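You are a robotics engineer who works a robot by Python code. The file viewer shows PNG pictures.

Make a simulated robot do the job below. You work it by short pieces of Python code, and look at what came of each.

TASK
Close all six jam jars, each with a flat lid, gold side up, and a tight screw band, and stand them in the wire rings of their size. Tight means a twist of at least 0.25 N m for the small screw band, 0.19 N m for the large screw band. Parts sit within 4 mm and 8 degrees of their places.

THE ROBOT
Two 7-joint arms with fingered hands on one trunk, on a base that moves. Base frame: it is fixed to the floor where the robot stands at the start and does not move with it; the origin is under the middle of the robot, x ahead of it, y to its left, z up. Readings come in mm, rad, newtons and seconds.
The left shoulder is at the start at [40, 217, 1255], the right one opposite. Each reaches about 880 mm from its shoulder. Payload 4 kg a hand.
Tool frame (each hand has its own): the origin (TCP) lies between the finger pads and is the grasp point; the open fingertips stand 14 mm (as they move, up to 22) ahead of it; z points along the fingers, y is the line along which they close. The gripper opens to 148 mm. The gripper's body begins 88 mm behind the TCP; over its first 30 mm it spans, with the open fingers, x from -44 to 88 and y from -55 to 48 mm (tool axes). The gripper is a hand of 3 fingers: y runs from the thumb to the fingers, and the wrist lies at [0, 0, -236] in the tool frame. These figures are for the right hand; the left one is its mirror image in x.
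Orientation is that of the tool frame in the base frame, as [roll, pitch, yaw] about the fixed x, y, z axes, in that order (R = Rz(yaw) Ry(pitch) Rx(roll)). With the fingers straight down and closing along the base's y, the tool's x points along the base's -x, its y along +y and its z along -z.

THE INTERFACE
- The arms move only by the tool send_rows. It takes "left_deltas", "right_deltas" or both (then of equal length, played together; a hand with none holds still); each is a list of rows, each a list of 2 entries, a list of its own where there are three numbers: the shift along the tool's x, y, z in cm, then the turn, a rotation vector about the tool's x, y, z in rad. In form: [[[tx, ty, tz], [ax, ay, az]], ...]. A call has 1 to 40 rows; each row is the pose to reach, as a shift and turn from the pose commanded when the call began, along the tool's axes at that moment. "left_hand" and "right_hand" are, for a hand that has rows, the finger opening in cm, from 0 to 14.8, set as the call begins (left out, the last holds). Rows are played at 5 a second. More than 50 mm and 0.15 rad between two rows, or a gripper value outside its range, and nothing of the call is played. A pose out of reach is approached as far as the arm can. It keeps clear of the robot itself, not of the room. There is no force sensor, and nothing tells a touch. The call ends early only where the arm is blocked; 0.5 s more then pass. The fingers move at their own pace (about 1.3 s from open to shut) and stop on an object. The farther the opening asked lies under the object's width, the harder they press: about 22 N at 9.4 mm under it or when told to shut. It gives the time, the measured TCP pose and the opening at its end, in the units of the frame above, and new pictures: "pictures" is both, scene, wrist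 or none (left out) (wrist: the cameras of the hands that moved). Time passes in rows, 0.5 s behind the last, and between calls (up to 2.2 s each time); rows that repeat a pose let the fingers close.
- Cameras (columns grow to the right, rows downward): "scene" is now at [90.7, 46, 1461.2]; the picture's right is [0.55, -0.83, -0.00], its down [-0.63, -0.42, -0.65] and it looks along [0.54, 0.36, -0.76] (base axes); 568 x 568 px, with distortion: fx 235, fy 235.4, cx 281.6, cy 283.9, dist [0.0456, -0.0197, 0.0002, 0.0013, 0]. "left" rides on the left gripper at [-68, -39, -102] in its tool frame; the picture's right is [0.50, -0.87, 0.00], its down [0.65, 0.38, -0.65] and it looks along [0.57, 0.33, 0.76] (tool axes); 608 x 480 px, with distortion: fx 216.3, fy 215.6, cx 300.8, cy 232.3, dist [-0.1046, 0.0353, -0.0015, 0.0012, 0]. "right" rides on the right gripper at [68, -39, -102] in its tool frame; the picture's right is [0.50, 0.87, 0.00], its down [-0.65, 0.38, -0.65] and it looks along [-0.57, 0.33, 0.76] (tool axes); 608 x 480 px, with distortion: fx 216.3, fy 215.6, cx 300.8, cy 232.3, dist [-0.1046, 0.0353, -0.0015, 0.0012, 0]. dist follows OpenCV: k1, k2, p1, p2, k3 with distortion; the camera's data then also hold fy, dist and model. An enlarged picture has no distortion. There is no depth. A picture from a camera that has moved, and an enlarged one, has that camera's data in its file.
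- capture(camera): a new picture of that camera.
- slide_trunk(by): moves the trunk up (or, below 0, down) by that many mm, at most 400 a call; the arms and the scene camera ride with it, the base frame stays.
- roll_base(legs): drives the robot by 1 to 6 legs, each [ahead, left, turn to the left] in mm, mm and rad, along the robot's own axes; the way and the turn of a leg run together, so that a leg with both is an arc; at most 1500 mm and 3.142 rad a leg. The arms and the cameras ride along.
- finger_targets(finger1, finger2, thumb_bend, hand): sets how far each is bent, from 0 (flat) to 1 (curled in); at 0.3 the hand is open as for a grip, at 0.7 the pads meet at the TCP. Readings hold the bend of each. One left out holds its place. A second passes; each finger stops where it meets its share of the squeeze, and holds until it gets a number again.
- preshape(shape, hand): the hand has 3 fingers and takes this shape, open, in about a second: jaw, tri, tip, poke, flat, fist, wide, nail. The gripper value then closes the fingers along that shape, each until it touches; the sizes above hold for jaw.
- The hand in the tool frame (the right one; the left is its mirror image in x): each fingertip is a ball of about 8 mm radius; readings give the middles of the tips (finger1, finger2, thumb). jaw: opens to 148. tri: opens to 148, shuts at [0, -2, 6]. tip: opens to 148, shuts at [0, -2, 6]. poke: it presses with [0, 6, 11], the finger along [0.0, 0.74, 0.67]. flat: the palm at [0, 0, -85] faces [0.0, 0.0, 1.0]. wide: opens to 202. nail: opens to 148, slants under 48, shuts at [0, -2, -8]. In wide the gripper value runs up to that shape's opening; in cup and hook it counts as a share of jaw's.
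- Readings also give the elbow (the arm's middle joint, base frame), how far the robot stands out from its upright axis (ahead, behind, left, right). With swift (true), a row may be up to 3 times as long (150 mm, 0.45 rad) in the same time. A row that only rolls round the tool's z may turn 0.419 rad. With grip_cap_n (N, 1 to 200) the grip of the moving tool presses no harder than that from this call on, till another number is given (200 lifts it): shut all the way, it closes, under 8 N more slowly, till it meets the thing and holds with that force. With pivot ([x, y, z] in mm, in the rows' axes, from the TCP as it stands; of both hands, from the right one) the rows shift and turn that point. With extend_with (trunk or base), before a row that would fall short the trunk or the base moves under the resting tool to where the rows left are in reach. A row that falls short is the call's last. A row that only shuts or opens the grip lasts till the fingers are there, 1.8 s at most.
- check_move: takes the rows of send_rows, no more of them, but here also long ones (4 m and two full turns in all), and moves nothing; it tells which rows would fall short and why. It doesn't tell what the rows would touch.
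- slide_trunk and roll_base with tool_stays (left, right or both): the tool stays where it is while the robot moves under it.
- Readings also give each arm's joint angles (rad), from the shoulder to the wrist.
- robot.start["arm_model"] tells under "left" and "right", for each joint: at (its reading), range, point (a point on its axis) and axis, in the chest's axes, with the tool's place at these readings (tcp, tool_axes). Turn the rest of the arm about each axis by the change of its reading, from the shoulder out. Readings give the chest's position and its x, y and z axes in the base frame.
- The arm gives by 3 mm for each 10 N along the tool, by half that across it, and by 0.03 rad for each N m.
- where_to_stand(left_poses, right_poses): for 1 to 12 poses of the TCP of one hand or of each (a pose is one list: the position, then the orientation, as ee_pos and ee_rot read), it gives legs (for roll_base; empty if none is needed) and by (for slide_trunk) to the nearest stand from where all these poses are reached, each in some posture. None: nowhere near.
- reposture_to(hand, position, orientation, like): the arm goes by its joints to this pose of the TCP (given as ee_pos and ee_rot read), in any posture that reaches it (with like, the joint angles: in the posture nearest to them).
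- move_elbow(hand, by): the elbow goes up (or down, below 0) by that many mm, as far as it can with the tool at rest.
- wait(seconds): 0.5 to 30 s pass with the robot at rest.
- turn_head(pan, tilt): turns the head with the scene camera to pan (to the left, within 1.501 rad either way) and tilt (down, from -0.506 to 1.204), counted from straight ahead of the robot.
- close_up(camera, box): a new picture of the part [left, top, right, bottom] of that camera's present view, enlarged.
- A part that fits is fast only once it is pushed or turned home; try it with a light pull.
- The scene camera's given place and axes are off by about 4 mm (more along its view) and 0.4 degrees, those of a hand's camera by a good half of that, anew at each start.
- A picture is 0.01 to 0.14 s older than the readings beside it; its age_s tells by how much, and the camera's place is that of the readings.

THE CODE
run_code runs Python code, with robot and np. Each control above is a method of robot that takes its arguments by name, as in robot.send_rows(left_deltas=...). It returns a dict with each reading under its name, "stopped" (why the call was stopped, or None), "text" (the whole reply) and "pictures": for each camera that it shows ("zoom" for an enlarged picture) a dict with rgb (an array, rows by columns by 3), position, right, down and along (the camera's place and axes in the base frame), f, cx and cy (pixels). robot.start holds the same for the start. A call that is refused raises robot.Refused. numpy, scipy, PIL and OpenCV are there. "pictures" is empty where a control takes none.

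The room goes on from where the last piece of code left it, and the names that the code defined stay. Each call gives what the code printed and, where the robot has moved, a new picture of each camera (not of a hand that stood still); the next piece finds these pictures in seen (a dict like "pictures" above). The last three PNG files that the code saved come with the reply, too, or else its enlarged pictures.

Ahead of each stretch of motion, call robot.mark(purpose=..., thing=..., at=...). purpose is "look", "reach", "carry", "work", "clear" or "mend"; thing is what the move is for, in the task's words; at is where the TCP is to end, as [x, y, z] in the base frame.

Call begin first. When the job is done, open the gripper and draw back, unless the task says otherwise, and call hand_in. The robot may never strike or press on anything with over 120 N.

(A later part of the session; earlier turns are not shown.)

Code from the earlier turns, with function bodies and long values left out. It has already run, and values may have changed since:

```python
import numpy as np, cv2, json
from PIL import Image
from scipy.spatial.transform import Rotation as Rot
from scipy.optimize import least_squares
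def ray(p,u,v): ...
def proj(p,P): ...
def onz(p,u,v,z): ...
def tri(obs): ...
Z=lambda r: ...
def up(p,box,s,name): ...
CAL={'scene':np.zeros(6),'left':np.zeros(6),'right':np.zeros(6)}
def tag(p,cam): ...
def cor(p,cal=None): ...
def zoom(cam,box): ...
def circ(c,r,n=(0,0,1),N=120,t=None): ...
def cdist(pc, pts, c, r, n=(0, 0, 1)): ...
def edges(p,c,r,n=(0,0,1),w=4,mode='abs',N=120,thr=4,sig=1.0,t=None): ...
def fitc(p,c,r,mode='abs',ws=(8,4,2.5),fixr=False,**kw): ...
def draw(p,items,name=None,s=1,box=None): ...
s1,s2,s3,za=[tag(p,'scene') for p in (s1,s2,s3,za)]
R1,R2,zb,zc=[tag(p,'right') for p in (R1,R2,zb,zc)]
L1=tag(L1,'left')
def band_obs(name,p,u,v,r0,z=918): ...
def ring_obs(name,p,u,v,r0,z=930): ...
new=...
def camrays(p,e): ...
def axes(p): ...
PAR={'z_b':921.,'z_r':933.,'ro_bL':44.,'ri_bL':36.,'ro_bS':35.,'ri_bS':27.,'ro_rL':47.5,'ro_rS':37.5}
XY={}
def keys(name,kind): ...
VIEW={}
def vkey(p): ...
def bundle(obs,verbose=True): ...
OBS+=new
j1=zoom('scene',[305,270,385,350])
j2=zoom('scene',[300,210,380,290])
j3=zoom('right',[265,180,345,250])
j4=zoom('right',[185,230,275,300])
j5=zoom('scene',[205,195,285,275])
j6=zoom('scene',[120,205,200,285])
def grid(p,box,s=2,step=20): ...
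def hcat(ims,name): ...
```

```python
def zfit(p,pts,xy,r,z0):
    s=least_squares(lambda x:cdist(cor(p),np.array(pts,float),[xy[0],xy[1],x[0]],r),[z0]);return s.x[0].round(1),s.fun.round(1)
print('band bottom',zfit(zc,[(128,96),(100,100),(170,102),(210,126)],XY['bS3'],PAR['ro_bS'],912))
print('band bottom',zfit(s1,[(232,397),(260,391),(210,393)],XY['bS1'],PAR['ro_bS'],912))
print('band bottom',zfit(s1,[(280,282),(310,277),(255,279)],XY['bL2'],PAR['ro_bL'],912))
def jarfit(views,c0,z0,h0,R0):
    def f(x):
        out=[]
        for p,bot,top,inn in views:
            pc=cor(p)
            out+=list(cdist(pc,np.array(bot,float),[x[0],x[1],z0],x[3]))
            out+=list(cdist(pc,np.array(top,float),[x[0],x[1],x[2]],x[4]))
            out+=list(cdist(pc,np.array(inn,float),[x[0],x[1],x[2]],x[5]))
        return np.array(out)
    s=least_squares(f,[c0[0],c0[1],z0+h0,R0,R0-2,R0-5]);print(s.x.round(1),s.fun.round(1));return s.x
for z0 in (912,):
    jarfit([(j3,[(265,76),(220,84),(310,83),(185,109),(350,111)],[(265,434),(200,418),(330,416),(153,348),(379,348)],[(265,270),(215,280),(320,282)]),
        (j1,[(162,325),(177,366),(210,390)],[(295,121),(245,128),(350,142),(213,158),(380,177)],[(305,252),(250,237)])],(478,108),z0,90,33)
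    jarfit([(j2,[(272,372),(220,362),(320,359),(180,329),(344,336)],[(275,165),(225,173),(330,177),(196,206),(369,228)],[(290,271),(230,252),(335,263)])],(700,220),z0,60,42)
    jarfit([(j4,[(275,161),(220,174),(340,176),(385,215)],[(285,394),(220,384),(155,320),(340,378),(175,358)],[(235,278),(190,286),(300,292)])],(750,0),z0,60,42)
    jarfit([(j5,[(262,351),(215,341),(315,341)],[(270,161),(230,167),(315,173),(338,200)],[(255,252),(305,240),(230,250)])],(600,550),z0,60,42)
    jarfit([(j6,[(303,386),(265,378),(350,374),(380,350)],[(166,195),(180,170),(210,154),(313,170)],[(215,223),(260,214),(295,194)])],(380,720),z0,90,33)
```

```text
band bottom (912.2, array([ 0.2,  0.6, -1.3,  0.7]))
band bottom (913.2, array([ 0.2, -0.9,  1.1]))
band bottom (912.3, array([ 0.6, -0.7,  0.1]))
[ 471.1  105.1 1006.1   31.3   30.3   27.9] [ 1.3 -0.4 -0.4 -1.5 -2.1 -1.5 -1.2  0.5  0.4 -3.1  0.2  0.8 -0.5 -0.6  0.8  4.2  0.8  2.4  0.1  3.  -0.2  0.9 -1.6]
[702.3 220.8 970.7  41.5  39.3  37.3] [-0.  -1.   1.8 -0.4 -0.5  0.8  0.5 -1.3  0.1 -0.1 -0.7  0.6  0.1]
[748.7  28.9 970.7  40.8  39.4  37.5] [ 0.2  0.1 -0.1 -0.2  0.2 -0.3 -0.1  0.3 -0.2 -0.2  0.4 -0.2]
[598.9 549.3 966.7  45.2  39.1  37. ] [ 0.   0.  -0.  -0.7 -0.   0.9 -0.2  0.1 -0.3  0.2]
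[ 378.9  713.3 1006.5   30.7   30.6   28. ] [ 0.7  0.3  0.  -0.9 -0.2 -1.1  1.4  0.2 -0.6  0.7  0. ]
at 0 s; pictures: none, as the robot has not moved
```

```python
TH=np.arctan2(*( (XY['rL1']-XY['rL3'])*[-1,1]))
print('table heading',TH)
Uv=np.array([np.cos(TH),np.sin(TH),0]);Vv=np.array([-np.sin(TH),np.cos(TH),0]);Zv=np.array([0,0,1.])
def uv(P): P=np.array(P,float);return np.array([P[0]*Uv[0]+P[1]*Uv[1],P[0]*Vv[0]+P[1]*Vv[1]])
def W(u,v,z): return Uv*u+Vv*v+Zv*z
A_=lambda x,y:(40+x/2-.25,100+y/2-.25);B_=lambda x,y:(x/2-.25,y/2-.25)
lidpts={1:([A_(176,51),A_(207,120),A_(125,190),A_(200,72),A_(150,75),A_(131,258)],[B_(990,632),B_(1057,490),B_(920,555),B_(1040,405),B_(950,612),B_(1035,600)]),
2:([A_(321,76),A_(346,130),A_(270,230),A_(298,98),A_(276,290)],[B_(828,612),B_(896,480),B_(765,530),B_(880,385),B_(790,590),B_(875,575)]),
3:([A_(466,100),A_(486,150),A_(416,260),A_(445,124),A_(421,320)],[B_(668,593),B_(729,465),B_(608,510),B_(715,365),B_(630,570),B_(710,555)]),
4:([A_(619,60),A_(637,140),A_(555,270),A_(592,100),A_(561,360)],[B_(510,652),B_(586,470),B_(438,490),B_(565,330),B_(462,600),B_(565,600)]),
5:([A_(772,86),A_(783,140),A_(710,320),A_(748,130),A_(714,385)],[B_(335,631),B_(409,450),B_(278,480),B_(392,305),B_(295,580),B_(388,580)]),
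6:([A_(925,111),A_(934,145),A_(867,380),A_(902,170),A_(869,420)],[B_(164,610),B_(229,400),B_(117,480),B_(214,275),B_(130,565),B_(205,560)])}
LID={}
for k,(pa,pb) in lidpts.items():
    P0,_=tri([(cor(za),*pa[0]),(cor(zb),*pb[0])]);r0=30.5 if k<4 else 39.5
    def f(x):
        n=Vv+Uv*x[4]+Zv*x[5];n/=np.linalg.norm(n);out=[]
        for p,pts in ((za,pa),(zb,pb)):
            d=np.stack([cdist(cor(p),np.array(pts),x[:3]+s*n,x[3],n) for s in (-1,1)])
            sg=np.sign(cdist(cor(p),proj(cor(p),x[:3]),x[:3],x[3],n))[0]
            out+=list((-sg*d).min(0))
        return np.r_[out,x[4]/.05,x[5]/.1]
    s=least_squares(f,np.r_[P0-[0,0,r0],r0,0,0]);LID[k]=s.x
    print(k,s.x.round(2),'uv',uv(s.x).round(1),'top',(s.x[2]+s.x[3]).round(1),'bot',(s.x[2]-s.x[3]).round(1),np.std(s.fun).round(2))
JAR={'jS1':(378.9,713.3),'jS2':(471.1,105.1),'jL1':(598.9,549.3),'jL2':(702.3,220.8),'jL3':(748.7,28.9)}
JAR['jS3']=tuple(onz(cor(zc),372,268,1006)[:2])
for n,p in {**XY,**JAR}.items():print(n,np.round(p,1),uv(p).round(0))
sc0=tag(robot.start['pictures']['scene'],'scene')
for nm,(u,v) in dict(fl=(126,283),fr=(430,354),bl=(185,219),br=(421,266)).items(): print(nm,uv(onz(cor(sc0),u,v,912.5)).round(0))
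for nm,(u,v) in dict(fl=(115,283),fr=(428,362),fr2=(443,351),bl=(199,197)).items(): print('table',nm,uv(onz(cor(sc0),u,v,906)).round(0))
print('rack top',tri([(cor(za),*A_(897,437)),(cor(zb),*B_(178,219))]),tri([(cor(za),*A_(84,305)),(cor(zb),*B_(1090,343))]))
```

```text
table heading 0.31393291424185865
1 [616.61 490.11 944.23  30.64  -0.02  -0.01] uv [737.8 275.7] top 974.9 bot 913.6 0.48
2 [627.77 451.39 945.74  30.09  -0.    -0.01] uv [736.5 235.5] top 975.8 bot 915.7 0.27
3 [640.8  414.57 945.45  29.9    0.    -0.01] uv [737.5 196.4] top 975.3 bot 915.5 0.22
4 [652.45 377.01 953.92  39.48  -0.    -0.02] uv [737.  157.1] top 993.4 bot 914.4 0.81
5 [664.31 338.86 954.72  39.16  -0.    -0.03] uv [736.5 117.2] top 993.9 bot 915.6 0.65
6 [676.6  301.21 954.54  39.08  -0.    -0.03] uv [736.5  77.6] top 993.6 bot 915.5 0.36
bL1 [539.6 681.5] [724. 482.]
bL2 [429.5 614. ] [598. 451.]
bS1 [325.3 552.1] [480. 425.]
bS2 [308.2 656.7] [496. 529.]
bS3 [572.6 -48.4] [ 530. -223.]
bL3 [598.7  64.6] [ 589. -123.]
rL1 [395.  418.5] [505. 276.]
rS1 [480.1 446.3] [594. 276.]
rL3 [456.3 229.8] [505.  78.]
rS3 [541.3 257.5] [594.  78.]
rL2 [425.8 324.2] [505. 177.]
rS2 [510.6 351.8] [594. 177.]
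jS1 [378.9 713.3] [581. 561.]
jS2 [471.1 105.1] [481. -46.]
jL1 [598.9 549.3] [739. 338.]
jL2 [702.3 220.8] [736.  -7.]
jL3 [748.7  28.9] [ 721. -204.]
jS3 [494.   21.1] [ 476. -132.]
fl [430. 598.]
fr [ 435. -268.]
bl [780. 603.]
br [ 750. -278.]
table fl [425. 637.]
table fr [ 416. -264.]
table fr2 [ 456. -302.]
table bl [957. 638.]
rack top (array([642.6, 281.9, 930.3]), [1.6, 1.6]) (array([570.6, 483.2, 932.8]), [0.3, 0.3])
at 0 s; pictures: none, as the robot has not moved
```

```python
b1=zoom('right',[215,0,455,190]); b2=zoom('left',[300,0,560,205]); b3=zoom('scene',[0,130,260,390])
for nm,p in (('a.png',b1),('b.png',b2),('c.png',b3)):
    items=[circ([1,-2,z],276) for z in (0,250)]+[np.array([W(420,v,0) for v in range(-300,640,20)]),np.array([W(420,v,906) for v in range(-300,640,20)]),np.array([W(u,638,0) for u in range(-200,900,40)])]
    draw(p,items,nm,s=2)
```

```text
at 0 s; pictures: a.png, b.png, c.png
```

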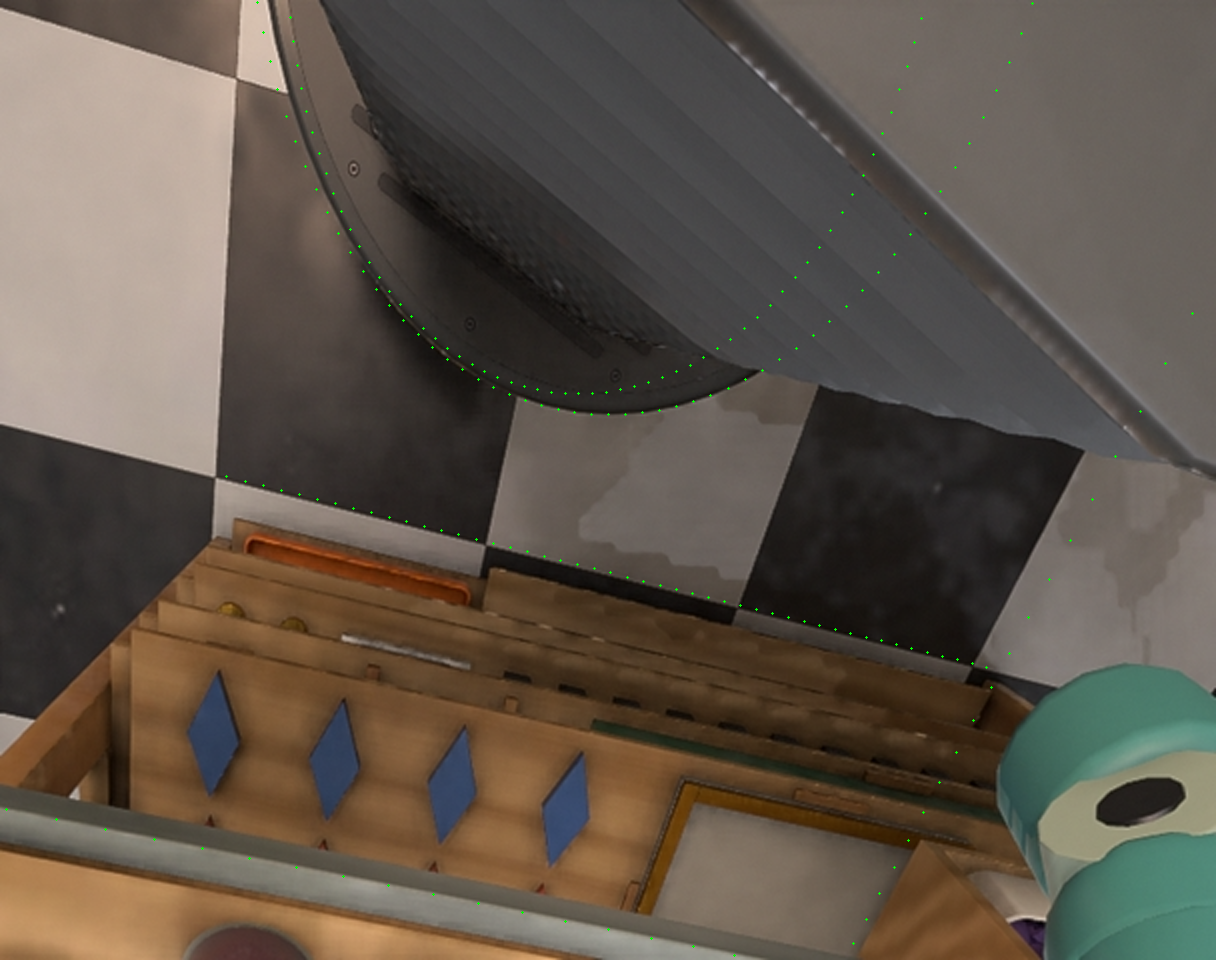

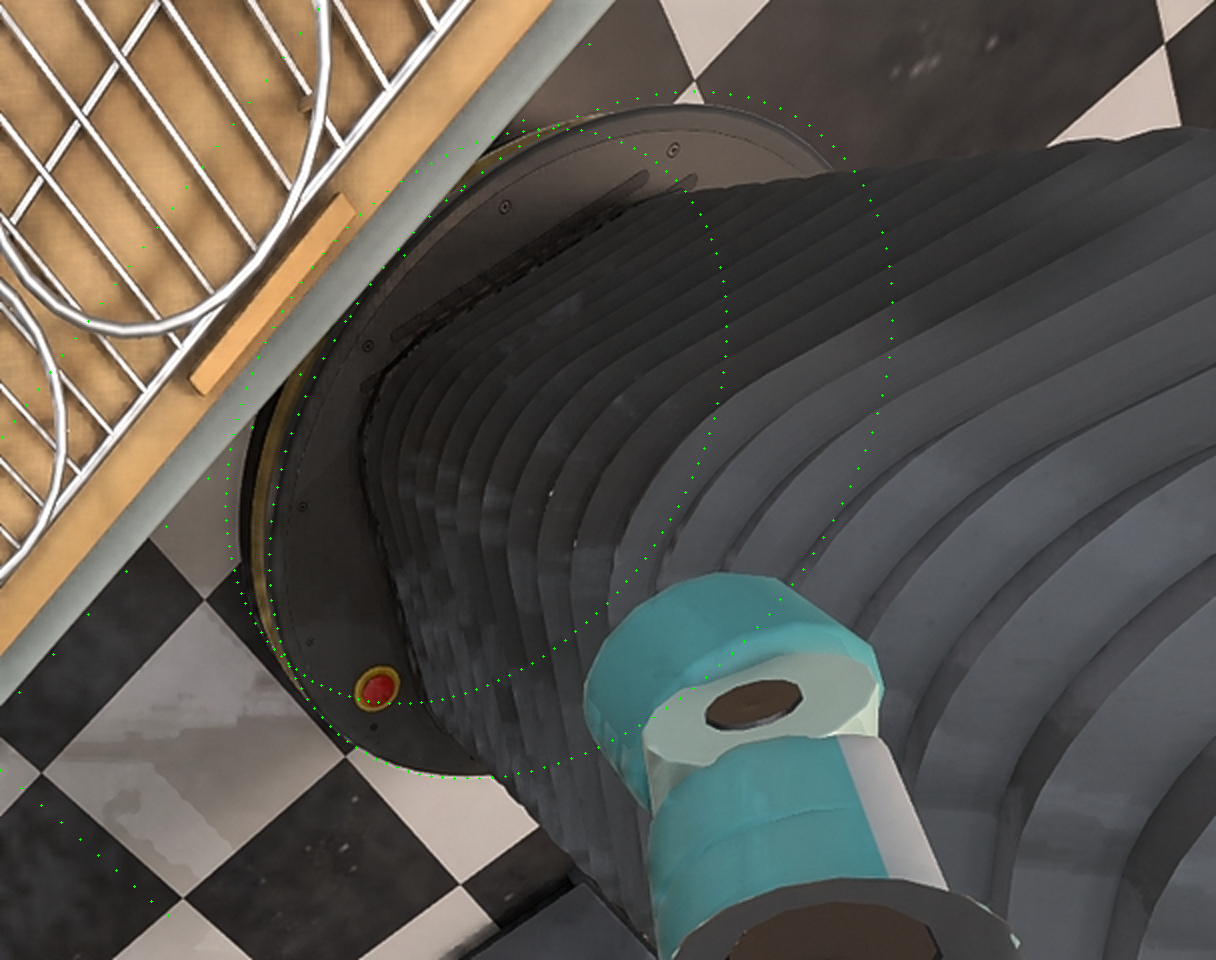

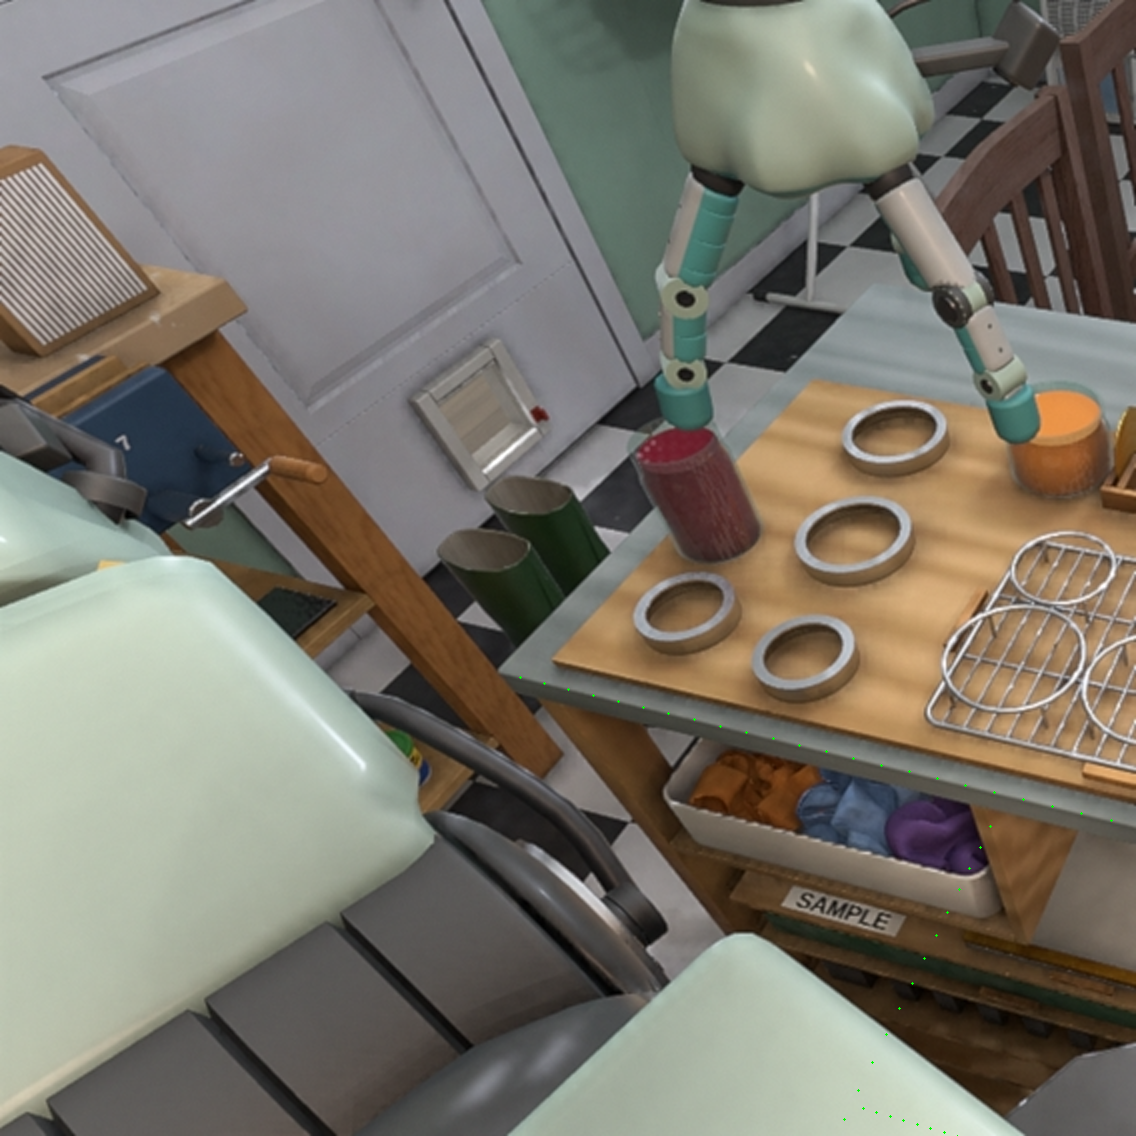

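```python
AM=robot.start['arm_model']
def fk(h,q,jac=False):
    m=AM[h];R=np.eye(3);t=np.zeros(3);ax=[];pt=[]
    for i in range(7):
        a=np.array(m['axis'][i],float);a/=np.linalg.norm(a);p=np.array(m['point'][i],float)
        ax.append(R@a);pt.append(R@p+t)
        Ri=Rot.from_rotvec(a*(q[i]-m['at'][i])).as_matrix()
        t=R@(p-Ri@p)+t;R=R@Ri
    P=R@np.array(m['tcp'])+t;O=R@Rot.from_matrix(np.array(m['tool_axes']).T).as_matrix()
    if jac: return P,O,np.array([np.r_[np.cross(a,P-p),a] for a,p in zip(ax,pt)]).T,pt
    return P,O
def ik(h,P,O,q0,chest,it=60):
    cp,cR=chest;P=cR.T@(P-cp);O=cR.T@O;q=np.array(q0,float);rg=np.array(AM[h]['range'])
    for _ in range(it):
        p,o,J,pt=fk(h,q,True);e=np.r_[(P-p)/300,Rot.from_matrix(O@o.T).as_rotvec()];J[:3]/=300
        if np.linalg.norm(e)<2e-4:break
        w=np.clip(np.minimum(q-rg[:,0],rg[:,1]-q)/.4,.02,1)
        dq=w*(J.T@np.linalg.solve((J*w)@J.T+1e-4*np.eye(6),e));dq*=min(1,.2/np.abs(dq).max())
        q=np.clip(q+dq,rg[:,0],rg[:,1])
    return q,np.linalg.norm(e[:3])*300+np.linalg.norm(e[3:])*100,cR@pt[3]+cp
def Rz(a):return Rot.from_rotvec([0,0,a]).as_matrix()
def Rx(a):return Rot.from_rotvec([a,0,0]).as_matrix()
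def Ry(a):return Rot.from_rotvec([0,a,0]).as_matrix()
DOWN=np.diag([-1.,1,-1])
def down(yaw): return Rz(TH+yaw)@DOWN      # yaw counter-clockwise from above, table frame
def frame(z,y):
    z=np.array(z,float);z/=np.linalg.norm(z);y=np.array(y,float);y=y-z*(y@z);y/=np.linalg.norm(y);return np.stack([np.cross(y,z),y,z],1)
def hdir(a): return Uv*np.cos(a)+Vv*np.sin(a)
def follow(h,q,chest,P,O,n=12):
    cp,cR=chest;p,o=fk(h,q);p=cR@p+cp;o=cR@o;rv=Rot.from_matrix(O@o.T).as_rotvec()
    for s in np.linspace(0,1,n+1)[1:]:
        q,e,el=ik(h,p+(P-p)*s,Rot.from_rotvec(rv*s).as_matrix()@o,q,chest,20)
    return q,e,el
def chest_at(u,v,z=1253.4):return (W(u+4,v+4,z),Rz(TH))
q0={h:np.array(robot.start[h+'_joint angles']) for h in ('left','right')}
for ur,vr in ((140,235),):
    ch=chest_at(ur,vr)
    for h,L in (('right',dict(jL3=(721,-204,985),jL2=(736,-7,985),jS3=(476,-132,1020),jS2=(481,-46,1020),bS3=(530,-223,936),bL3=(589,-123,936),bS1=(480,425,936),bL2=(598,451,936),rS2=(594,177,1030),rL2=(505,177,990),st=(560,200,1110),sth=(560,200,1200))),
                ('left',dict(jL1=(739,338,985),jS1=(581,561,1020),bS2=(496,529,936),bL1=(724,482,936),rS1=(594,276,1030),rL1=(505,276,990),st=(560,280,1110)))):
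        for n,p in L.items():
            q,e,el=follow(h,q0[h],ch,W(*p),down(0));print(h,n,q.round(2),round(e,1),uv(el).round(0),el[2].round(0))
```

```text
right jL3 [ 1.59  0.84 -1.75  1.06 -2.01  1.73  1.25] 0.0 [ 445. -233.] 1255.0
right jL2 [ 1.58  0.58 -1.71  1.26 -2.06  1.74  1.71] 0.0 [ 501. -155.] 1253.0
right jS3 [ 1.63  1.37 -1.64  2.28 -2.17  1.9   1.87] 0.0 [ 281. -332.] 1258.0
right jS2 [ 1.6   1.13 -1.61  2.37 -2.17  1.89  2.2 ] 0.0 [ 361. -298.] 1259.0
right bS3 [ 1.48  1.37 -1.73  1.88 -2.14  1.59  1.62] 0.0 [ 282. -332.] 1239.0
right bL3 [ 1.47  1.09 -1.71  1.85 -2.17  1.63  1.85] 0.0 [ 373. -290.] 1231.0
right bS1 [ 1.43 -0.28 -1.71  1.52 -2.25  1.77  2.84] 0.0 [519. 150.] 1203.0
right bL2 [ 1.42 -0.4  -1.66  0.9  -2.21  1.76  2.34] 2.2 [500. 190.] 1204.0
right rS2 [ 1.63  0.4  -1.61  1.84 -2.12  1.87  2.41] 0.0 [527. -94.] 1273.0
right rL2 [ 1.53  0.42 -1.63  2.17 -2.23  1.86  2.73] 0.0 [ 525. -101.] 1238.0
right st [ 1.76  0.35 -1.52  1.89 -2.02  1.99  2.47] 0.0 [526. -76.] 1324.0
right sth [ 1.94  0.33 -1.47  1.77 -1.91  2.12  2.33] 0.0 [510. -70.] 1385.0
left jL1 [-1.15  2.57  0.97  1.34 -1.53  1.31 -1.05] 205.6 [478. 631.] 1371.0
left jS1 [-0.91  2.29  0.59  1.96 -1.63  1.21 -1.09] 0.0 [394. 717.] 1392.0
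left bS2 [-1.07  2.27  0.53  2.27 -2.01  1.03 -0.56] 0.0 [408. 723.] 1352.0
left bL1 [-1.15  2.57  0.67  1.35 -1.33  1.08 -1.27] 114.3 [478. 636.] 1363.0
left rS1 [-1.15  2.57  1.17  1.87 -1.74  1.41 -0.53] 137.8 [478. 629.] 1376.0
left rL1 [-1.15  2.57  1.11  2.19 -1.89  1.29 -0.12] 134.3 [478. 629.] 1375.0
left st [-1.15  2.57  1.38  1.94 -1.75  1.67 -0.57] 95.7 [476. 627.] 1382.0
at 0 s; pictures: none, as the robot has not moved
```

```python
ch=chest_at(140,235)
rng=np.random.default_rng(0);rg=np.array(AM['left']['range'])
sols=[]
for i in range(40):
    q,e,el=ik('left',W(594,376,1030),down(0),rng.uniform(rg[:,0],rg[:,1]),ch,100)
    if e<.5: sols.append(np.r_[q,uv(el),el[2]])
sols=np.array(sols);print(sols[np.argsort(sols[:,0])].round(2))
```

```text
[[   1.18    0.5    -0.98    1.93    2.61   -2.81   -2.18  493.63  606.35 1143.52]
 [   1.27    0.55   -1.12    1.93   -2.69    2.49   -1.25  495.45  620.62 1173.17]
 [   1.4     0.59   -1.3     1.93   -2.44    2.24   -1.05  496.57  631.61 1208.45]
 [   1.41    0.59   -1.31    1.93   -2.42    2.22   -1.04  496.62  632.33 1211.71]
 [   1.99    0.51   -2.13    1.93   -1.7     1.34   -0.69  488.02  609.75 1376.43]
 [   2.17    0.38   -2.41    1.93    2.28   -1.03    3.    478.97  568.66 1432.17]
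 [   2.17    0.38   -2.42    1.93    2.28   -1.03    3.    478.92  568.48 1432.37]
 [   2.17    0.37   -2.42    1.93    2.28   -1.03    3.    478.81  567.93 1432.92]
 [   2.2     0.34   -2.47    1.93    2.31   -0.97    2.95  476.8   558.4  1441.93]
 [   2.24    0.29   -2.54    1.93   -1.25    0.89   -0.74  473.39  542.34 1455.18]
 [   2.25    0.28   -2.56    1.93   -1.22    0.87   -0.75  472.32  537.14 1458.95]
 [   2.25    0.28   -2.57    1.93   -1.22    0.86   -0.75  472.19  536.52 1459.39]]
at 0 s; pictures: none, as the robot has not moved
```

```python
qn={'left':np.array([1.6,.7,-1.6,1.9,-2.1,1.9,-.9]),'right':np.array([1.6,.7,-1.6,1.9,-2.1,1.9,1.9])}
def pinchR(tilt): return frame(Uv*np.sin(tilt)-Zv*np.cos(tilt),Vv)
def handR(psi,roll=0,pitch=0): return frame(hdir(psi)*np.cos(pitch)-Zv*np.sin(pitch),-Zv)@Rz(roll)
for ur,vr in ((145,265),):
    ch=chest_at(ur,vr)
    for h,L in (('right',dict(jL3=(721,-204,985),jL2=(736,-7,985),jS3=(476,-132,1020),bS3=(530,-223,936),bS1=(480,425,936),bL2=(598,451,936),rS2=(594,177,1030),rL2=(505,177,990),st=(560,200,1110),sth=(560,200,1200))),
                ('left',dict(jL1=(739,338,985),jS1=(581,561,1020),bS2=(496,529,936),bL1=(724,482,936),rS1=(594,276,1030),rL1=(505,276,990),st=(560,280,1110)))):
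        for n,p in L.items():
            q,e,el=follow(h,qn[h],ch,W(*p),down(0));print(h,n,q.round(2),round(e,1),uv(el).round(0),el[2].round(0))
    for h,v,sg in (('left',117,1),('left',235,1),('right',78,-1),('right',276,-1)):
        for tilt in (.5,):
            q,e,el=follow(h,qn[h],ch,W(733,v,985),pinchR(tilt));print(h,'pinch',v,q.round(2),round(e,1),uv(el).round(0),el[2].round(0))
            for psi in (.9,):
                q2,e,el=follow(h,q,ch,W(600,265-sg*65,1110),handR(-sg*psi),24);print('   handover',psi,q2.round(2),round(e,1),uv(el).round(0),el[2].round(0))
                q3,e,el=follow(h,q2,ch,W(600,265-sg*65,1110),handR(-sg*psi,sg*np.pi/3),12);print('   hold',psi,q3.round(2),round(e,1),uv(el).round(0),el[2].round(0), 'cam up',(handR(-sg*psi,sg*np.pi/3)@[-68*sg,-39,0])[2].round())
```

```text
right jL3 [ 1.57  0.87 -1.71  1.   -2.04  1.76  1.16] 0.0 [ 443. -210.] 1250.0
right jL2 [ 1.55  0.64 -1.65  1.27 -2.12  1.79  1.64] 0.0 [ 495. -145.] 1245.0
right jS3 [ 1.64  1.45 -1.64  2.24 -2.18  1.91  1.75] 0.0 [ 260. -309.] 1257.0
right bS3 [ 1.45  1.41 -1.7   1.82 -2.13  1.59  1.52] 0.0 [ 272. -306.] 1239.0
right bS1 [ 1.34 -0.19 -1.61  1.65 -2.43  1.94  2.79] 0.0 [528. 150.] 1172.0
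right bL2 [ 1.39 -0.29 -1.61  1.1  -2.3   1.83  2.39] 0.0 [521. 183.] 1193.0
right rS2 [ 1.57  0.48 -1.54  1.9  -2.19  1.96  2.35] 0.0 [522. -93.] 1257.0
right rL2 [ 1.46  0.51 -1.55  2.23 -2.31  1.97  2.65] 0.0 [ 516. -102.] 1218.0
right st [ 1.72  0.43 -1.45  1.96 -2.08  2.08  2.42] 0.0 [525. -75.] 1308.0
right sth [ 1.9   0.41 -1.41  1.84 -1.96  2.19  2.29] 0.0 [511. -68.] 1373.0
left jL1 [ 1.55  0.24 -1.65  1.15 -2.11  1.79 -1.21] 0.0 [547. 539.] 1245.0
left jS1 [ 1.64  1.01 -1.66  2.   -2.13  1.85 -1.16] 0.0 [404. 777.] 1268.0
left bS2 [ 1.41  1.04 -1.7   2.31 -2.34  1.72 -0.81] 0.0 [391. 784.] 1218.0
left bL1 [ 1.47  0.56 -1.67  1.33 -2.13  1.68 -1.3 ] 0.0 [508. 653.] 1220.0
left rS1 [ 1.59  0.27 -1.57  1.77 -2.16  1.91 -0.69] 0.0 [545. 551.] 1264.0
left rL1 [ 1.49  0.27 -1.58  2.09 -2.28  1.92 -0.38] 0.0 [543. 553.] 1226.0
left st [ 1.74  0.29 -1.48  1.87 -2.05  2.03 -0.65] 0.0 [538. 557.] 1318.0
left pinch 117 [ 1.5  -0.2  -1.69  1.16 -2.58  1.63 -0.6 ] 0.0 [536. 381.] 1227.0
   handover 0.9 [ 0.18 -0.06 -0.35  2.32 -2.84  1.23 -0.69] 0.0 [279. 452.] 902.0
   hold 0.9 [ 0.23  0.06 -0.45  2.32 -2.86  1.11 -1.54] 0.0 [296. 493.] 906.0 cam up 78.0
left pinch 235 [ 1.51  0.13 -1.7   1.55 -2.62  1.65 -0.56] 0.0 [550. 503.] 1231.0
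   handover 0.9 [ 0.18 -0.06 -0.35  2.32 -2.84  1.23 -0.69] 0.0 [279. 451.] 902.0
   hold 0.9 [ 0.23  0.06 -0.45  2.32 -2.86  1.11 -1.54] 0.0 [296. 493.] 906.0 cam up 78.0
right pinch 78 [ 1.43  0.7  -1.58  1.85 -2.63  1.57  2.33] 0.0 [ 480. -163.] 1213.0
   handover 0.9 [ 2.04 -0.4  -2.57  2.51 -2.86  2.57  3.  ] 397.6 [489. 208.] 1383.0
   hold 0.9 [ 1.95 -0.4  -2.57  2.51 -2.86  2.62  2.23] 421.4 [500. 208.] 1354.0 cam up 78.0
right pinch 276 [ 1.48  0.2  -1.65  1.6  -2.68  1.7   2.53] 0.0 [547.   8.] 1220.0
   handover 0.9 [ 2.04 -0.4  -2.57  2.51 -2.86  2.57  3.  ] 397.6 [489. 208.] 1383.0
   hold 0.9 [ 1.95 -0.4  -2.57  2.51 -2.86  2.62  2.23] 421.4 [500. 208.] 1354.0 cam up 78.0
at 0 s; pictures: none, as the robot has not moved
```

```python
def family(h,P,O,ch,n=40,seed=0):
    rng=np.random.default_rng(seed);rg=np.array(AM[h]['range']);S=[]
    for i in range(n):
        s=np.r_[rng.uniform(.2,2.2),rng.uniform(0,1.2),rng.uniform(-2.2,-.3),2,rng.uniform(-2.8,2.8,3)]
        q,e,el=ik(h,P,O,s,ch,80)
        if e<.5:S.append(np.r_[q,uv(el),el[2]])
    S=np.array(S)
    if len(S)==0:return S
    S=S[np.lexsort((S[:,-1],np.sign(S[:,5])))];keep=[0]
    for i in range(1,len(S)):
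        if abs(S[i,-1]-S[keep[-1],-1])>45 or np.sign(S[i,5])!=np.sign(S[keep[-1],5]):keep.append(i)
    return S[keep]
ch=chest_at(145,265)
for u,psi,pitch in ((560,.8,.35),(560,1.1,.35),(560,1.1,0.),(560,.8,0.),(600,1.2,.6)):
    d=hdir(-psi)
    print(u,psi,pitch);print(family('left',W(u,245,1110),handR(-psi,0,pitch),ch,60).round(2))
```

```text
560 0.8 0.35
[]
560 1.1 0.35
[[   0.67    0.53   -0.7     2.46    1.23   -1.32   -2.49  404.46  652.38 1015.02]
 [   0.97    0.73   -1.12    2.46    0.95   -0.98   -2.26  433.07  706.42 1103.53]
 [   1.19    0.78   -1.39    2.46    0.75   -0.84   -2.06  447.5   719.44 1157.24]
 [   1.46    0.78   -1.72    2.46    0.45   -0.73   -1.73  462.48  720.05 1221.32]
 [   1.67    0.74   -1.98    2.46    0.18   -0.7    -1.41  472.68  709.35 1272.01]
 [   1.85    0.66   -2.22    2.46   -0.09   -0.73   -1.05  481.33  687.41 1323.17]
 [   2.09    0.44   -2.56    2.46   -0.4    -0.93   -0.49  490.    623.7  1401.12]
 [   0.44    0.11   -0.27    2.46   -2.85    1.92   -0.71  366.38  517.03  938.14]
 [   0.67    0.53   -0.7     2.46   -2.65    1.32   -0.08  404.51  652.82 1015.37]
 [   0.83    0.66   -0.93    2.46   -2.67    1.11    0.17  421.41  688.94 1064.94]
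 [   1.08    0.76   -1.25    2.46   -2.77    0.9     0.5   440.54  714.63 1130.79]
 [   1.74    0.72   -2.07    2.46    2.86    0.7     1.49  475.91  702.99 1290.25]
 [   1.89    0.63   -2.28    2.46    2.61    0.75    1.79  483.06  680.28 1335.47]
 [   2.04    0.51   -2.48    2.46    2.35    0.86    2.06  488.5   644.07 1382.01]]
560 1.1 0.0
[[   0.35    0.51   -0.59    2.38    1.07   -0.77   -2.99  320.77  647.51  956.62]
 [   0.52    0.67   -0.85    2.38    0.73   -0.55   -2.68  351.51  693.18 1004.81]
 [   0.71    0.77   -1.11    2.38    0.29   -0.46   -2.23  378.9   717.86 1050.77]
 [   0.99    0.82   -1.46    2.38   -0.26   -0.49   -1.58  412.07  731.45 1109.65]
 [   1.33    0.8    -1.9     2.38   -0.63   -0.69   -1.01  450.49  724.98 1182.11]
 [   1.8     0.51   -2.55    2.38   -0.71   -1.26   -0.37  508.78  646.89 1305.27]
 [   0.15   -0.2     0.04    2.38   -2.61    1.75   -1.18  268.14  411.98  904.95]
 [   0.38    0.55   -0.64    2.38   -2.5     0.72   -0.17  326.51  658.03  965.42]
 [   0.56    0.69   -0.9     2.38   -2.76    0.52    0.28  357.19  699.49 1014.22]
 [   0.87    0.81   -1.31    2.38    2.86    0.45    1.07  398.35  727.96 1084.96]
 [   1.13    0.83   -1.65    2.38    2.4     0.56    1.55  428.44  731.8  1140.01]
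 [   1.44    0.77   -2.04    2.38    2.05    0.78    1.87  462.58  717.28 1206.11]
 [   1.67    0.64   -2.35    2.38    1.85    1.04    2.01  491.15  684.06 1265.56]]
560 0.8 0.0
[]
600 1.2 0.6
[[   0.88    0.45   -0.68    2.22    1.64   -1.63   -2.52  460.25  624.01 1058.2 ]
 [   1.03    0.58   -0.9     2.22    1.56   -1.36   -2.53  468.3   662.7  1107.32]
 [   1.23    0.67   -1.18    2.22    1.47   -1.09   -2.52  474.62  689.1  1165.67]
 [   1.5     0.72   -1.52    2.22    1.35   -0.8    -2.46  478.94  701.02 1235.88]
 [   1.92    0.64   -2.07    2.22    0.9    -0.38   -2.08  479.31  680.36 1348.07]
 [   2.18    0.46   -2.44    2.22   -0.34   -0.28   -0.77  473.41  628.26 1427.88]
 [   0.64   -0.12   -0.11    2.22    2.81    2.78   -1.5   426.64  435.76  983.45]
 [   0.96    0.52   -0.8     2.22   -2.4     1.48   -0.24  464.93  647.47 1084.84]
 [   1.15    0.64   -1.07    2.22   -2.29    1.19   -0.04  472.48  681.19 1143.54]
 [   1.32    0.7    -1.29    2.22   -2.24    0.99    0.11  476.32  695.24 1188.59]
 [   1.53    0.72   -1.56    2.22   -2.21    0.77    0.3   479.18  701.23 1243.87]
 [   1.81    0.68   -1.93    2.22   -2.3     0.49    0.64  480.01  691.15 1317.34]
 [   2.05    0.57   -2.26    2.22   -2.85    0.27    1.4   477.23  659.85 1387.38]
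 [   2.24    0.39   -2.55    2.22    2.31    0.35    2.59  470.24  604.63 1449.92]]
at 0 s; pictures: none, as the robot has not moved
```

```python
for nm,(x,y) in dict(low=(235,520),low2=(490,570),low3=(990,685),leg=(213,543),s2=(205,550),s3=(195,565),s4=(160,602),s5=(133,630)).items():
    print(nm,[(z,uv(onz(cor(b1),x/2,y/2,z)).round(0).tolist()) for z in (0,100,200,300,450,600)])
for nm,(x,y) in dict(bench=(245,310),vice=(322,472),foot=(562,755),tleg=(725,935)).items():
    print(nm,[(z,uv(onz(cor(b3),x/2,y/2,z)).round(0).tolist()) for z in (0,700,900)])
for u,psi,pitch in ((620,1.3,.45),):
    print(u,psi,pitch);print(family('left',W(u,245,1080),handR(-psi,0,pitch),ch,40).round(2))
```

```text
low [(0, [459.0, -287.0]), (100, [442.0, -273.0]), (200, [424.0, -258.0]), (300, [406.0, -243.0]), (450, [379.0, -222.0]), (600, [353.0, -200.0])]
low2 [(0, [447.0, 4.0]), (100, [430.0, -4.0]), (200, [413.0, -11.0]), (300, [397.0, -19.0]), (450, [371.0, -30.0]), (600, [346.0, -42.0])]
low3 [(0, [438.0, 637.0]), (100, [422.0, 581.0]), (200, [406.0, 525.0]), (300, [390.0, 469.0]), (450, [365.0, 385.0]), (600, [341.0, 301.0])]
leg [(0, [487.0, -310.0]), (100, [467.0, -294.0]), (200, [447.0, -277.0]), (300, [427.0, -261.0]), (450, [398.0, -236.0]), (600, [368.0, -212.0])]
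s2 [(0, [496.0, -318.0]), (100, [475.0, -301.0]), (200, [455.0, -284.0]), (300, [434.0, -268.0]), (450, [403.0, -242.0]), (600, [372.0, -217.0])]
s3 [(0, [513.0, -329.0]), (100, [492.0, -311.0]), (200, [470.0, -293.0]), (300, [448.0, -276.0]), (450, [415.0, -249.0]), (600, [382.0, -222.0])]
s4 [(0, [561.0, -367.0]), (100, [535.0, -346.0]), (200, [510.0, -326.0]), (300, [484.0, -305.0]), (450, [446.0, -274.0]), (600, [407.0, -243.0])]
s5 [(0, [598.0, -398.0]), (100, [569.0, -375.0]), (200, [541.0, -352.0]), (300, [513.0, -329.0]), (450, [470.0, -294.0]), (600, [428.0, -260.0])]
bench [(0, [1822.0, 3182.0]), (700, [997.0, 1666.0]), (900, [761.0, 1233.0])]
vice [(0, [1330.0, 2439.0]), (700, [740.0, 1279.0]), (900, [572.0, 947.0])]
foot [(0, [814.0, 1410.0]), (700, [471.0, 742.0]), (900, [373.0, 551.0])]
tleg [(0, [593.0, 946.0]), (700, [356.0, 500.0]), (900, [288.0, 372.0])]
620 1.3 0.45
[[   0.68    0.4    -0.54    2.07    1.67   -1.47   -2.97  420.98  613.33 1006.5 ]
 [   0.83    0.57   -0.8     2.07    1.62   -1.15   -3.    435.04  663.57 1056.81]
 [   1.43    0.75   -1.64    2.07    1.42   -0.41   -2.94  469.27  710.72 1214.39]
 [   1.73    0.69   -2.05    2.07    0.76   -0.1    -2.32  482.16  694.59 1289.51]
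 [   2.02    0.48   -2.5     2.07   -1.22   -0.4    -0.04  493.92  636.62 1378.1 ]
 [   0.56    0.09   -0.2     2.07   -2.69    2.01   -1.09  403.08  509.52  961.48]
 [   0.77    0.52   -0.7     2.07   -2.2     1.26   -0.55  429.9   647.89 1037.63]
 [   1.06    0.7    -1.14    2.07   -2.01    0.82   -0.29  450.43  697.92 1121.83]
 [   1.32    0.75   -1.5     2.07   -1.93    0.52   -0.1   464.22  710.81 1188.11]
 [   1.64    0.72   -1.92    2.07   -2.05    0.19    0.31  478.37  702.3  1266.12]
 [   1.83    0.64   -2.19    2.07    2.43    0.1     2.24  486.3   681.98 1317.17]
 [   2.      0.5    -2.47    2.07    1.74    0.36    2.89  493.29  642.36 1372.27]]
at 0 s; pictures: none, as the robot has not moved
```

```python
ST={}
def upd(r):
    for k,v in r.items():
        if k not in('pictures','text'):ST[k]=v
    if r.get('stopped'):print('STOPPED:',r['stopped'])
    return r
upd(robot.start)
def pose(h):return np.array(ST[h+'_ee_pos'],float),Rot.from_euler('xyz',ST[h+'_ee_rot']).as_matrix()
x,y,hd=ST['robot x, y, heading'];th=TH-hd;d=Rz(-hd)[:2,:2]@(W(125,265,0)[:2]-[x,y])
Vm=np.array([[np.sin(th),-(1-np.cos(th))],[1-np.cos(th),np.sin(th)]])/th;al=np.linalg.solve(Vm,d);print(al,th)
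robot.mark(purpose='reach',thing='the jam jars on the table',at=W(430,280,1205).round().tolist())
r=upd(robot.roll_base(legs=[[float(al[0]),float(al[1]),float(th)]]));print(r['text'])
robot.mark(purpose='look',thing='jars, lids and screw bands',at=ST['right_ee_pos'])
r=upd(robot.turn_head(pan=-0.1,tilt=0.95))
print(uv(ST['robot x, y, heading']),ST['robot x, y, heading'][2]-TH)
```

```text
[ 81.24611287 284.52763815] 0.31693291424185865
time: 3.1
left_ee_pos: [236.1, 791.6, 1198.2]
left_ee_rot: [-3.14, -0.001, -2.823]
left_opening: 147.9
left_shape: jaw
left_bend: [0.3, 0.3, 0.3]
left_fingertips: [[-71.0, 41.7, 5.9], [71.2, 41.0, 6.6], [0.6, -82.0, 6.0]]
left_joint angles: [-0.12, 2.089, 0.319, 2.014, -1.602, 1.813, -1.599]
left_elbow: [-43.1, 827.3, 1438.1]
right_ee_pos: [328.0, 407.2, 1205.5]
right_ee_rot: [-3.138, 0.0, -2.823]
right_opening: 147.8
right_shape: jaw
right_bend: [0.3, 0.3, 0.3]
right_fingertips: [[71.2, 41.1, 6.0], [-71.0, 40.6, 6.0], [0.1, -82.0, 5.8]]
right_joint angles: [1.915, 0.169, -1.272, 2.014, -1.852, 2.145, 2.761]
right_elbow: [474.5, 177.9, 1385.2]
trunk travel left (down, up): [-425.0, 81.0]
robot x, y, heading: [35.1, 290.9, 0.316]
stands out: [460.0, 276.0, 611.0, 318.0]
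chest position: [38.7, 296.8, 1255.0]
chest axes: [[0.9498, 0.3128, -0.0033], [-0.3128, 0.9498, -0.0011], [0.0028, 0.002, 1.0]]
head pan, tilt: [0.583, 0.855]
[123.21495651 265.84374074] 0.0020670857581413515
at 5 s; pictures: scene, right, left
```

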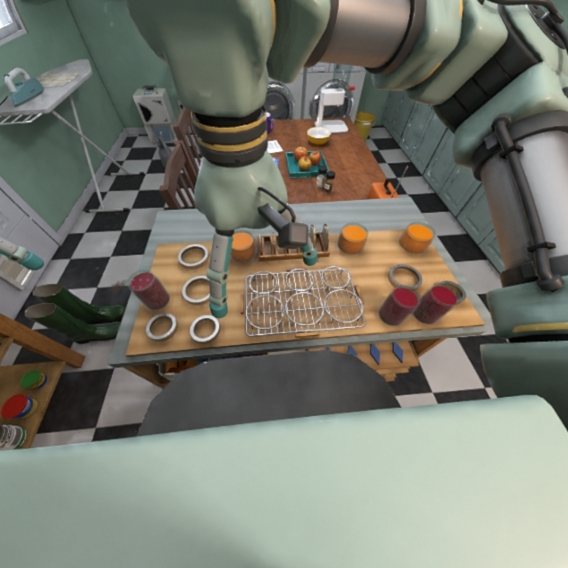

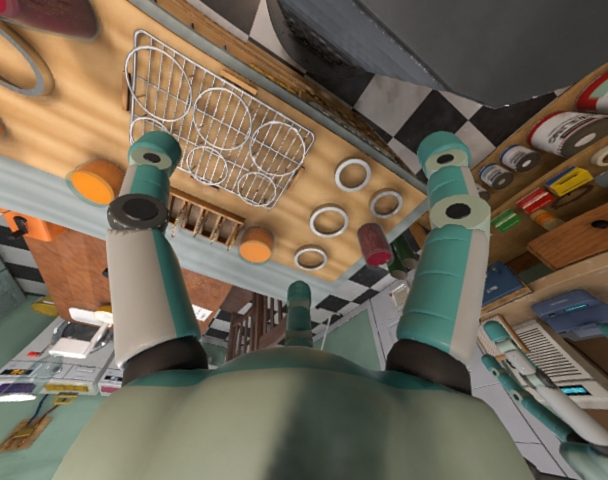

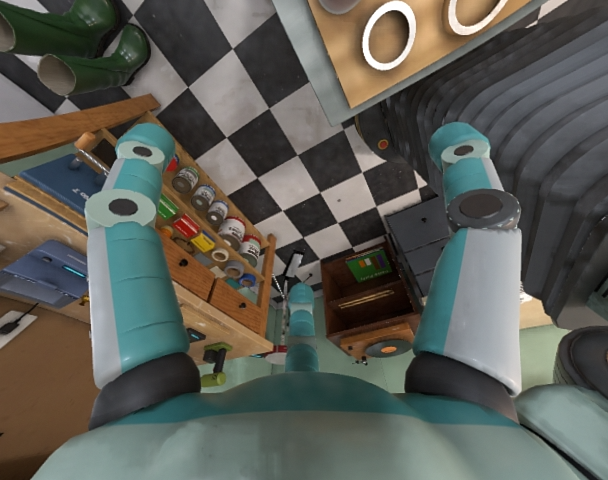

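```python
def look(cam): return tag(robot.capture(camera=cam)['pictures'][cam],cam)
def zoom_at(p,P,rad,minw=None):
    q=proj(cor(p),np.vstack([circ(P,rad,N=16),circ(P,rad*.3,(1,0,0),N=8)]));H,Wd=p['rgb'].shape[:2]
    if ((np.array(P)-p['position'])@p['along'])<20:return None
    c=(q.min(0)+q.max(0))/2
    if not(0<c[0]<Wd and 0<c[1]<H):return None
    ext=(q.max(0)-q.min(0))*1.25;w=max(ext[0],ext[1]*Wd/H,Wd/(minw or 6));h=w*H/Wd
    w=min(w,Wd);h=min(h,H)
    l=np.clip(c[0]-w/2,0,Wd-w);t=np.clip(c[1]-h/2,0,H-h)
    return zoom(p['cam'],[l,t,l+w,t+h])
def feat(p,name,kind,mode,ws=(10,5,3),thr=4):
    zk,rk=keys(name,kind);c=np.r_[XY[name],PAR[zk]]
    try:c1,r,e,sd=fitc(p,c,PAR[rk],mode,ws=ws,fixr=True,thr=thr)
    except Exception as ex:return None
    try:c1,r,e,sd=fitc(p,c1,r,mode,ws=(3,2.5),thr=thr)
    except Exception as ex:return None
    return c1,r,e,sd,c1[:2]-c[:2],r-PAR[rk]
def observe(p,names,minn=60,show=None):
    out=[];ims=[]
    for n in names:
        zk,rk=keys(n,'o');z=zoom_at(p,np.r_[XY[n],PAR[zk]],PAR[rk])
        if z is None:continue
        es=[]
        for kind,mode in ((('o','b-'),('i','b+')) if n[0]=='b' else (('o','ridge'),)):
            f=feat(z,n,kind,mode,thr=3)
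            if f is None:continue
            ok=len(f[2])>=minn and f[3]<.6 and abs(f[5])<1.2 and np.linalg.norm(f[4])<7
            print(p['cam'],n,kind,len(f[2]),round(f[3],2),'dxy',f[4].round(1),'dr',round(f[5],2),'' if ok else 'REJ')
            if ok:out.append((n,kind,z,f[2]));es.append(f[2])
        ims.append(cv2.resize(draw(z,es),(300,280)))
    if show and ims:
        while len(ims)%4:ims.append(ims[0]*0)
        Image.fromarray(np.vstack([np.hstack(ims[i:i+4]) for i in range(0,len(ims),4)])).save(show)
    return out
ps,pr,pl=look('scene'),look('right'),look('left')
allb=[n for n in XY if n[0] in 'br']
n1=observe(ps,allb,show='a.png');n2=observe(pr,allb,show='b.png');n3=observe(pl,['bS1','bS2'],show='c.png')
```

```text
scene bL1 o 120 0.11 dxy [-0.   0.1] dr -0.02 
scene bL1 i 120 0.12 dxy [-0.   0.1] dr -0.02 
scene bL2 o 83 0.15 dxy [-0.   0.1] dr -0.03 
scene bL2 i 96 0.15 dxy [-0.  0.] dr -0.03 
scene bS1 o 120 0.13 dxy [0.1 0.2] dr -0.01 
scene bS1 i 120 0.12 dxy [0.  0.2] dr 0.09 
scene bS2 o 120 0.11 dxy [-0.  -0.2] dr 0.01 
scene bS2 i 120 0.21 dxy [-0.  -0.2] dr 0.13 
scene bS3 o 24 0.57 dxy [0.2 0.6] dr 0.12 REJ
scene bS3 i 72 0.4 dxy [-1.8  2.6] dr -0.02 
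scene bL3 o 87 0.43 dxy [-0.1  0.9] dr -0.07 
scene bL3 i 83 0.45 dxy [-0.7  1.3] dr -0.29 
scene rL1 o 120 0.31 dxy [0.  0.5] dr -0.06 
scene rS1 o 113 0.28 dxy [-0.1  0.4] dr -0.1 
scene rL3 o 119 0.36 dxy [-0.2  0.9] dr -0.13 
scene rS3 o 112 0.29 dxy [-0.2  0.8] dr -0.1 
scene rL2 o 119 0.29 dxy [-0.1  0.6] dr -0.12 
scene rS2 o 113 0.3 dxy [-0.2  0.6] dr -0.09 
right bL1 o 120 0.16 dxy [1.3 4.5] dr 0.09 
right bL1 i 120 0.17 dxy [1.3 4.5] dr 0.12 
right bL2 o 120 0.14 dxy [1.  4.1] dr -0.01 
right bL2 i 120 0.17 dxy [1.  4.1] dr 0.07 
right bS1 o 120 0.16 dxy [1.  4.2] dr -0.03 
right bS1 i 120 0.23 dxy [1.  4.2] dr 0.14 
right bS2 o 120 0.17 dxy [1.1 4.1] dr -0.0 
right bS2 i 118 0.27 dxy [1.1 4.1] dr 0.19 
right rL1 o 120 0.36 dxy [1.  4.7] dr -0.09 
right rS1 o 20 0.71 dxy [ 0.7 -1.7] dr -0.01 REJ
right rL3 o 75 0.46 dxy [0.7 5.1] dr -0.19 
right rS3 o 3 0.0 dxy [0.4 0.5] dr -0.49 REJ
right rL2 o 110 0.34 dxy [0.8 4.8] dr -0.11 
right rS2 o 114 0.26 dxy [0.9 4.7] dr -0.05 
left bS2 o 120 0.19 dxy [-0.8  1.2] dr 0.02 
left bS2 i 120 0.17 dxy [-0.7  1.2] dr 0.25
at 5 s; pictures: a.png, b.png, c.png
```

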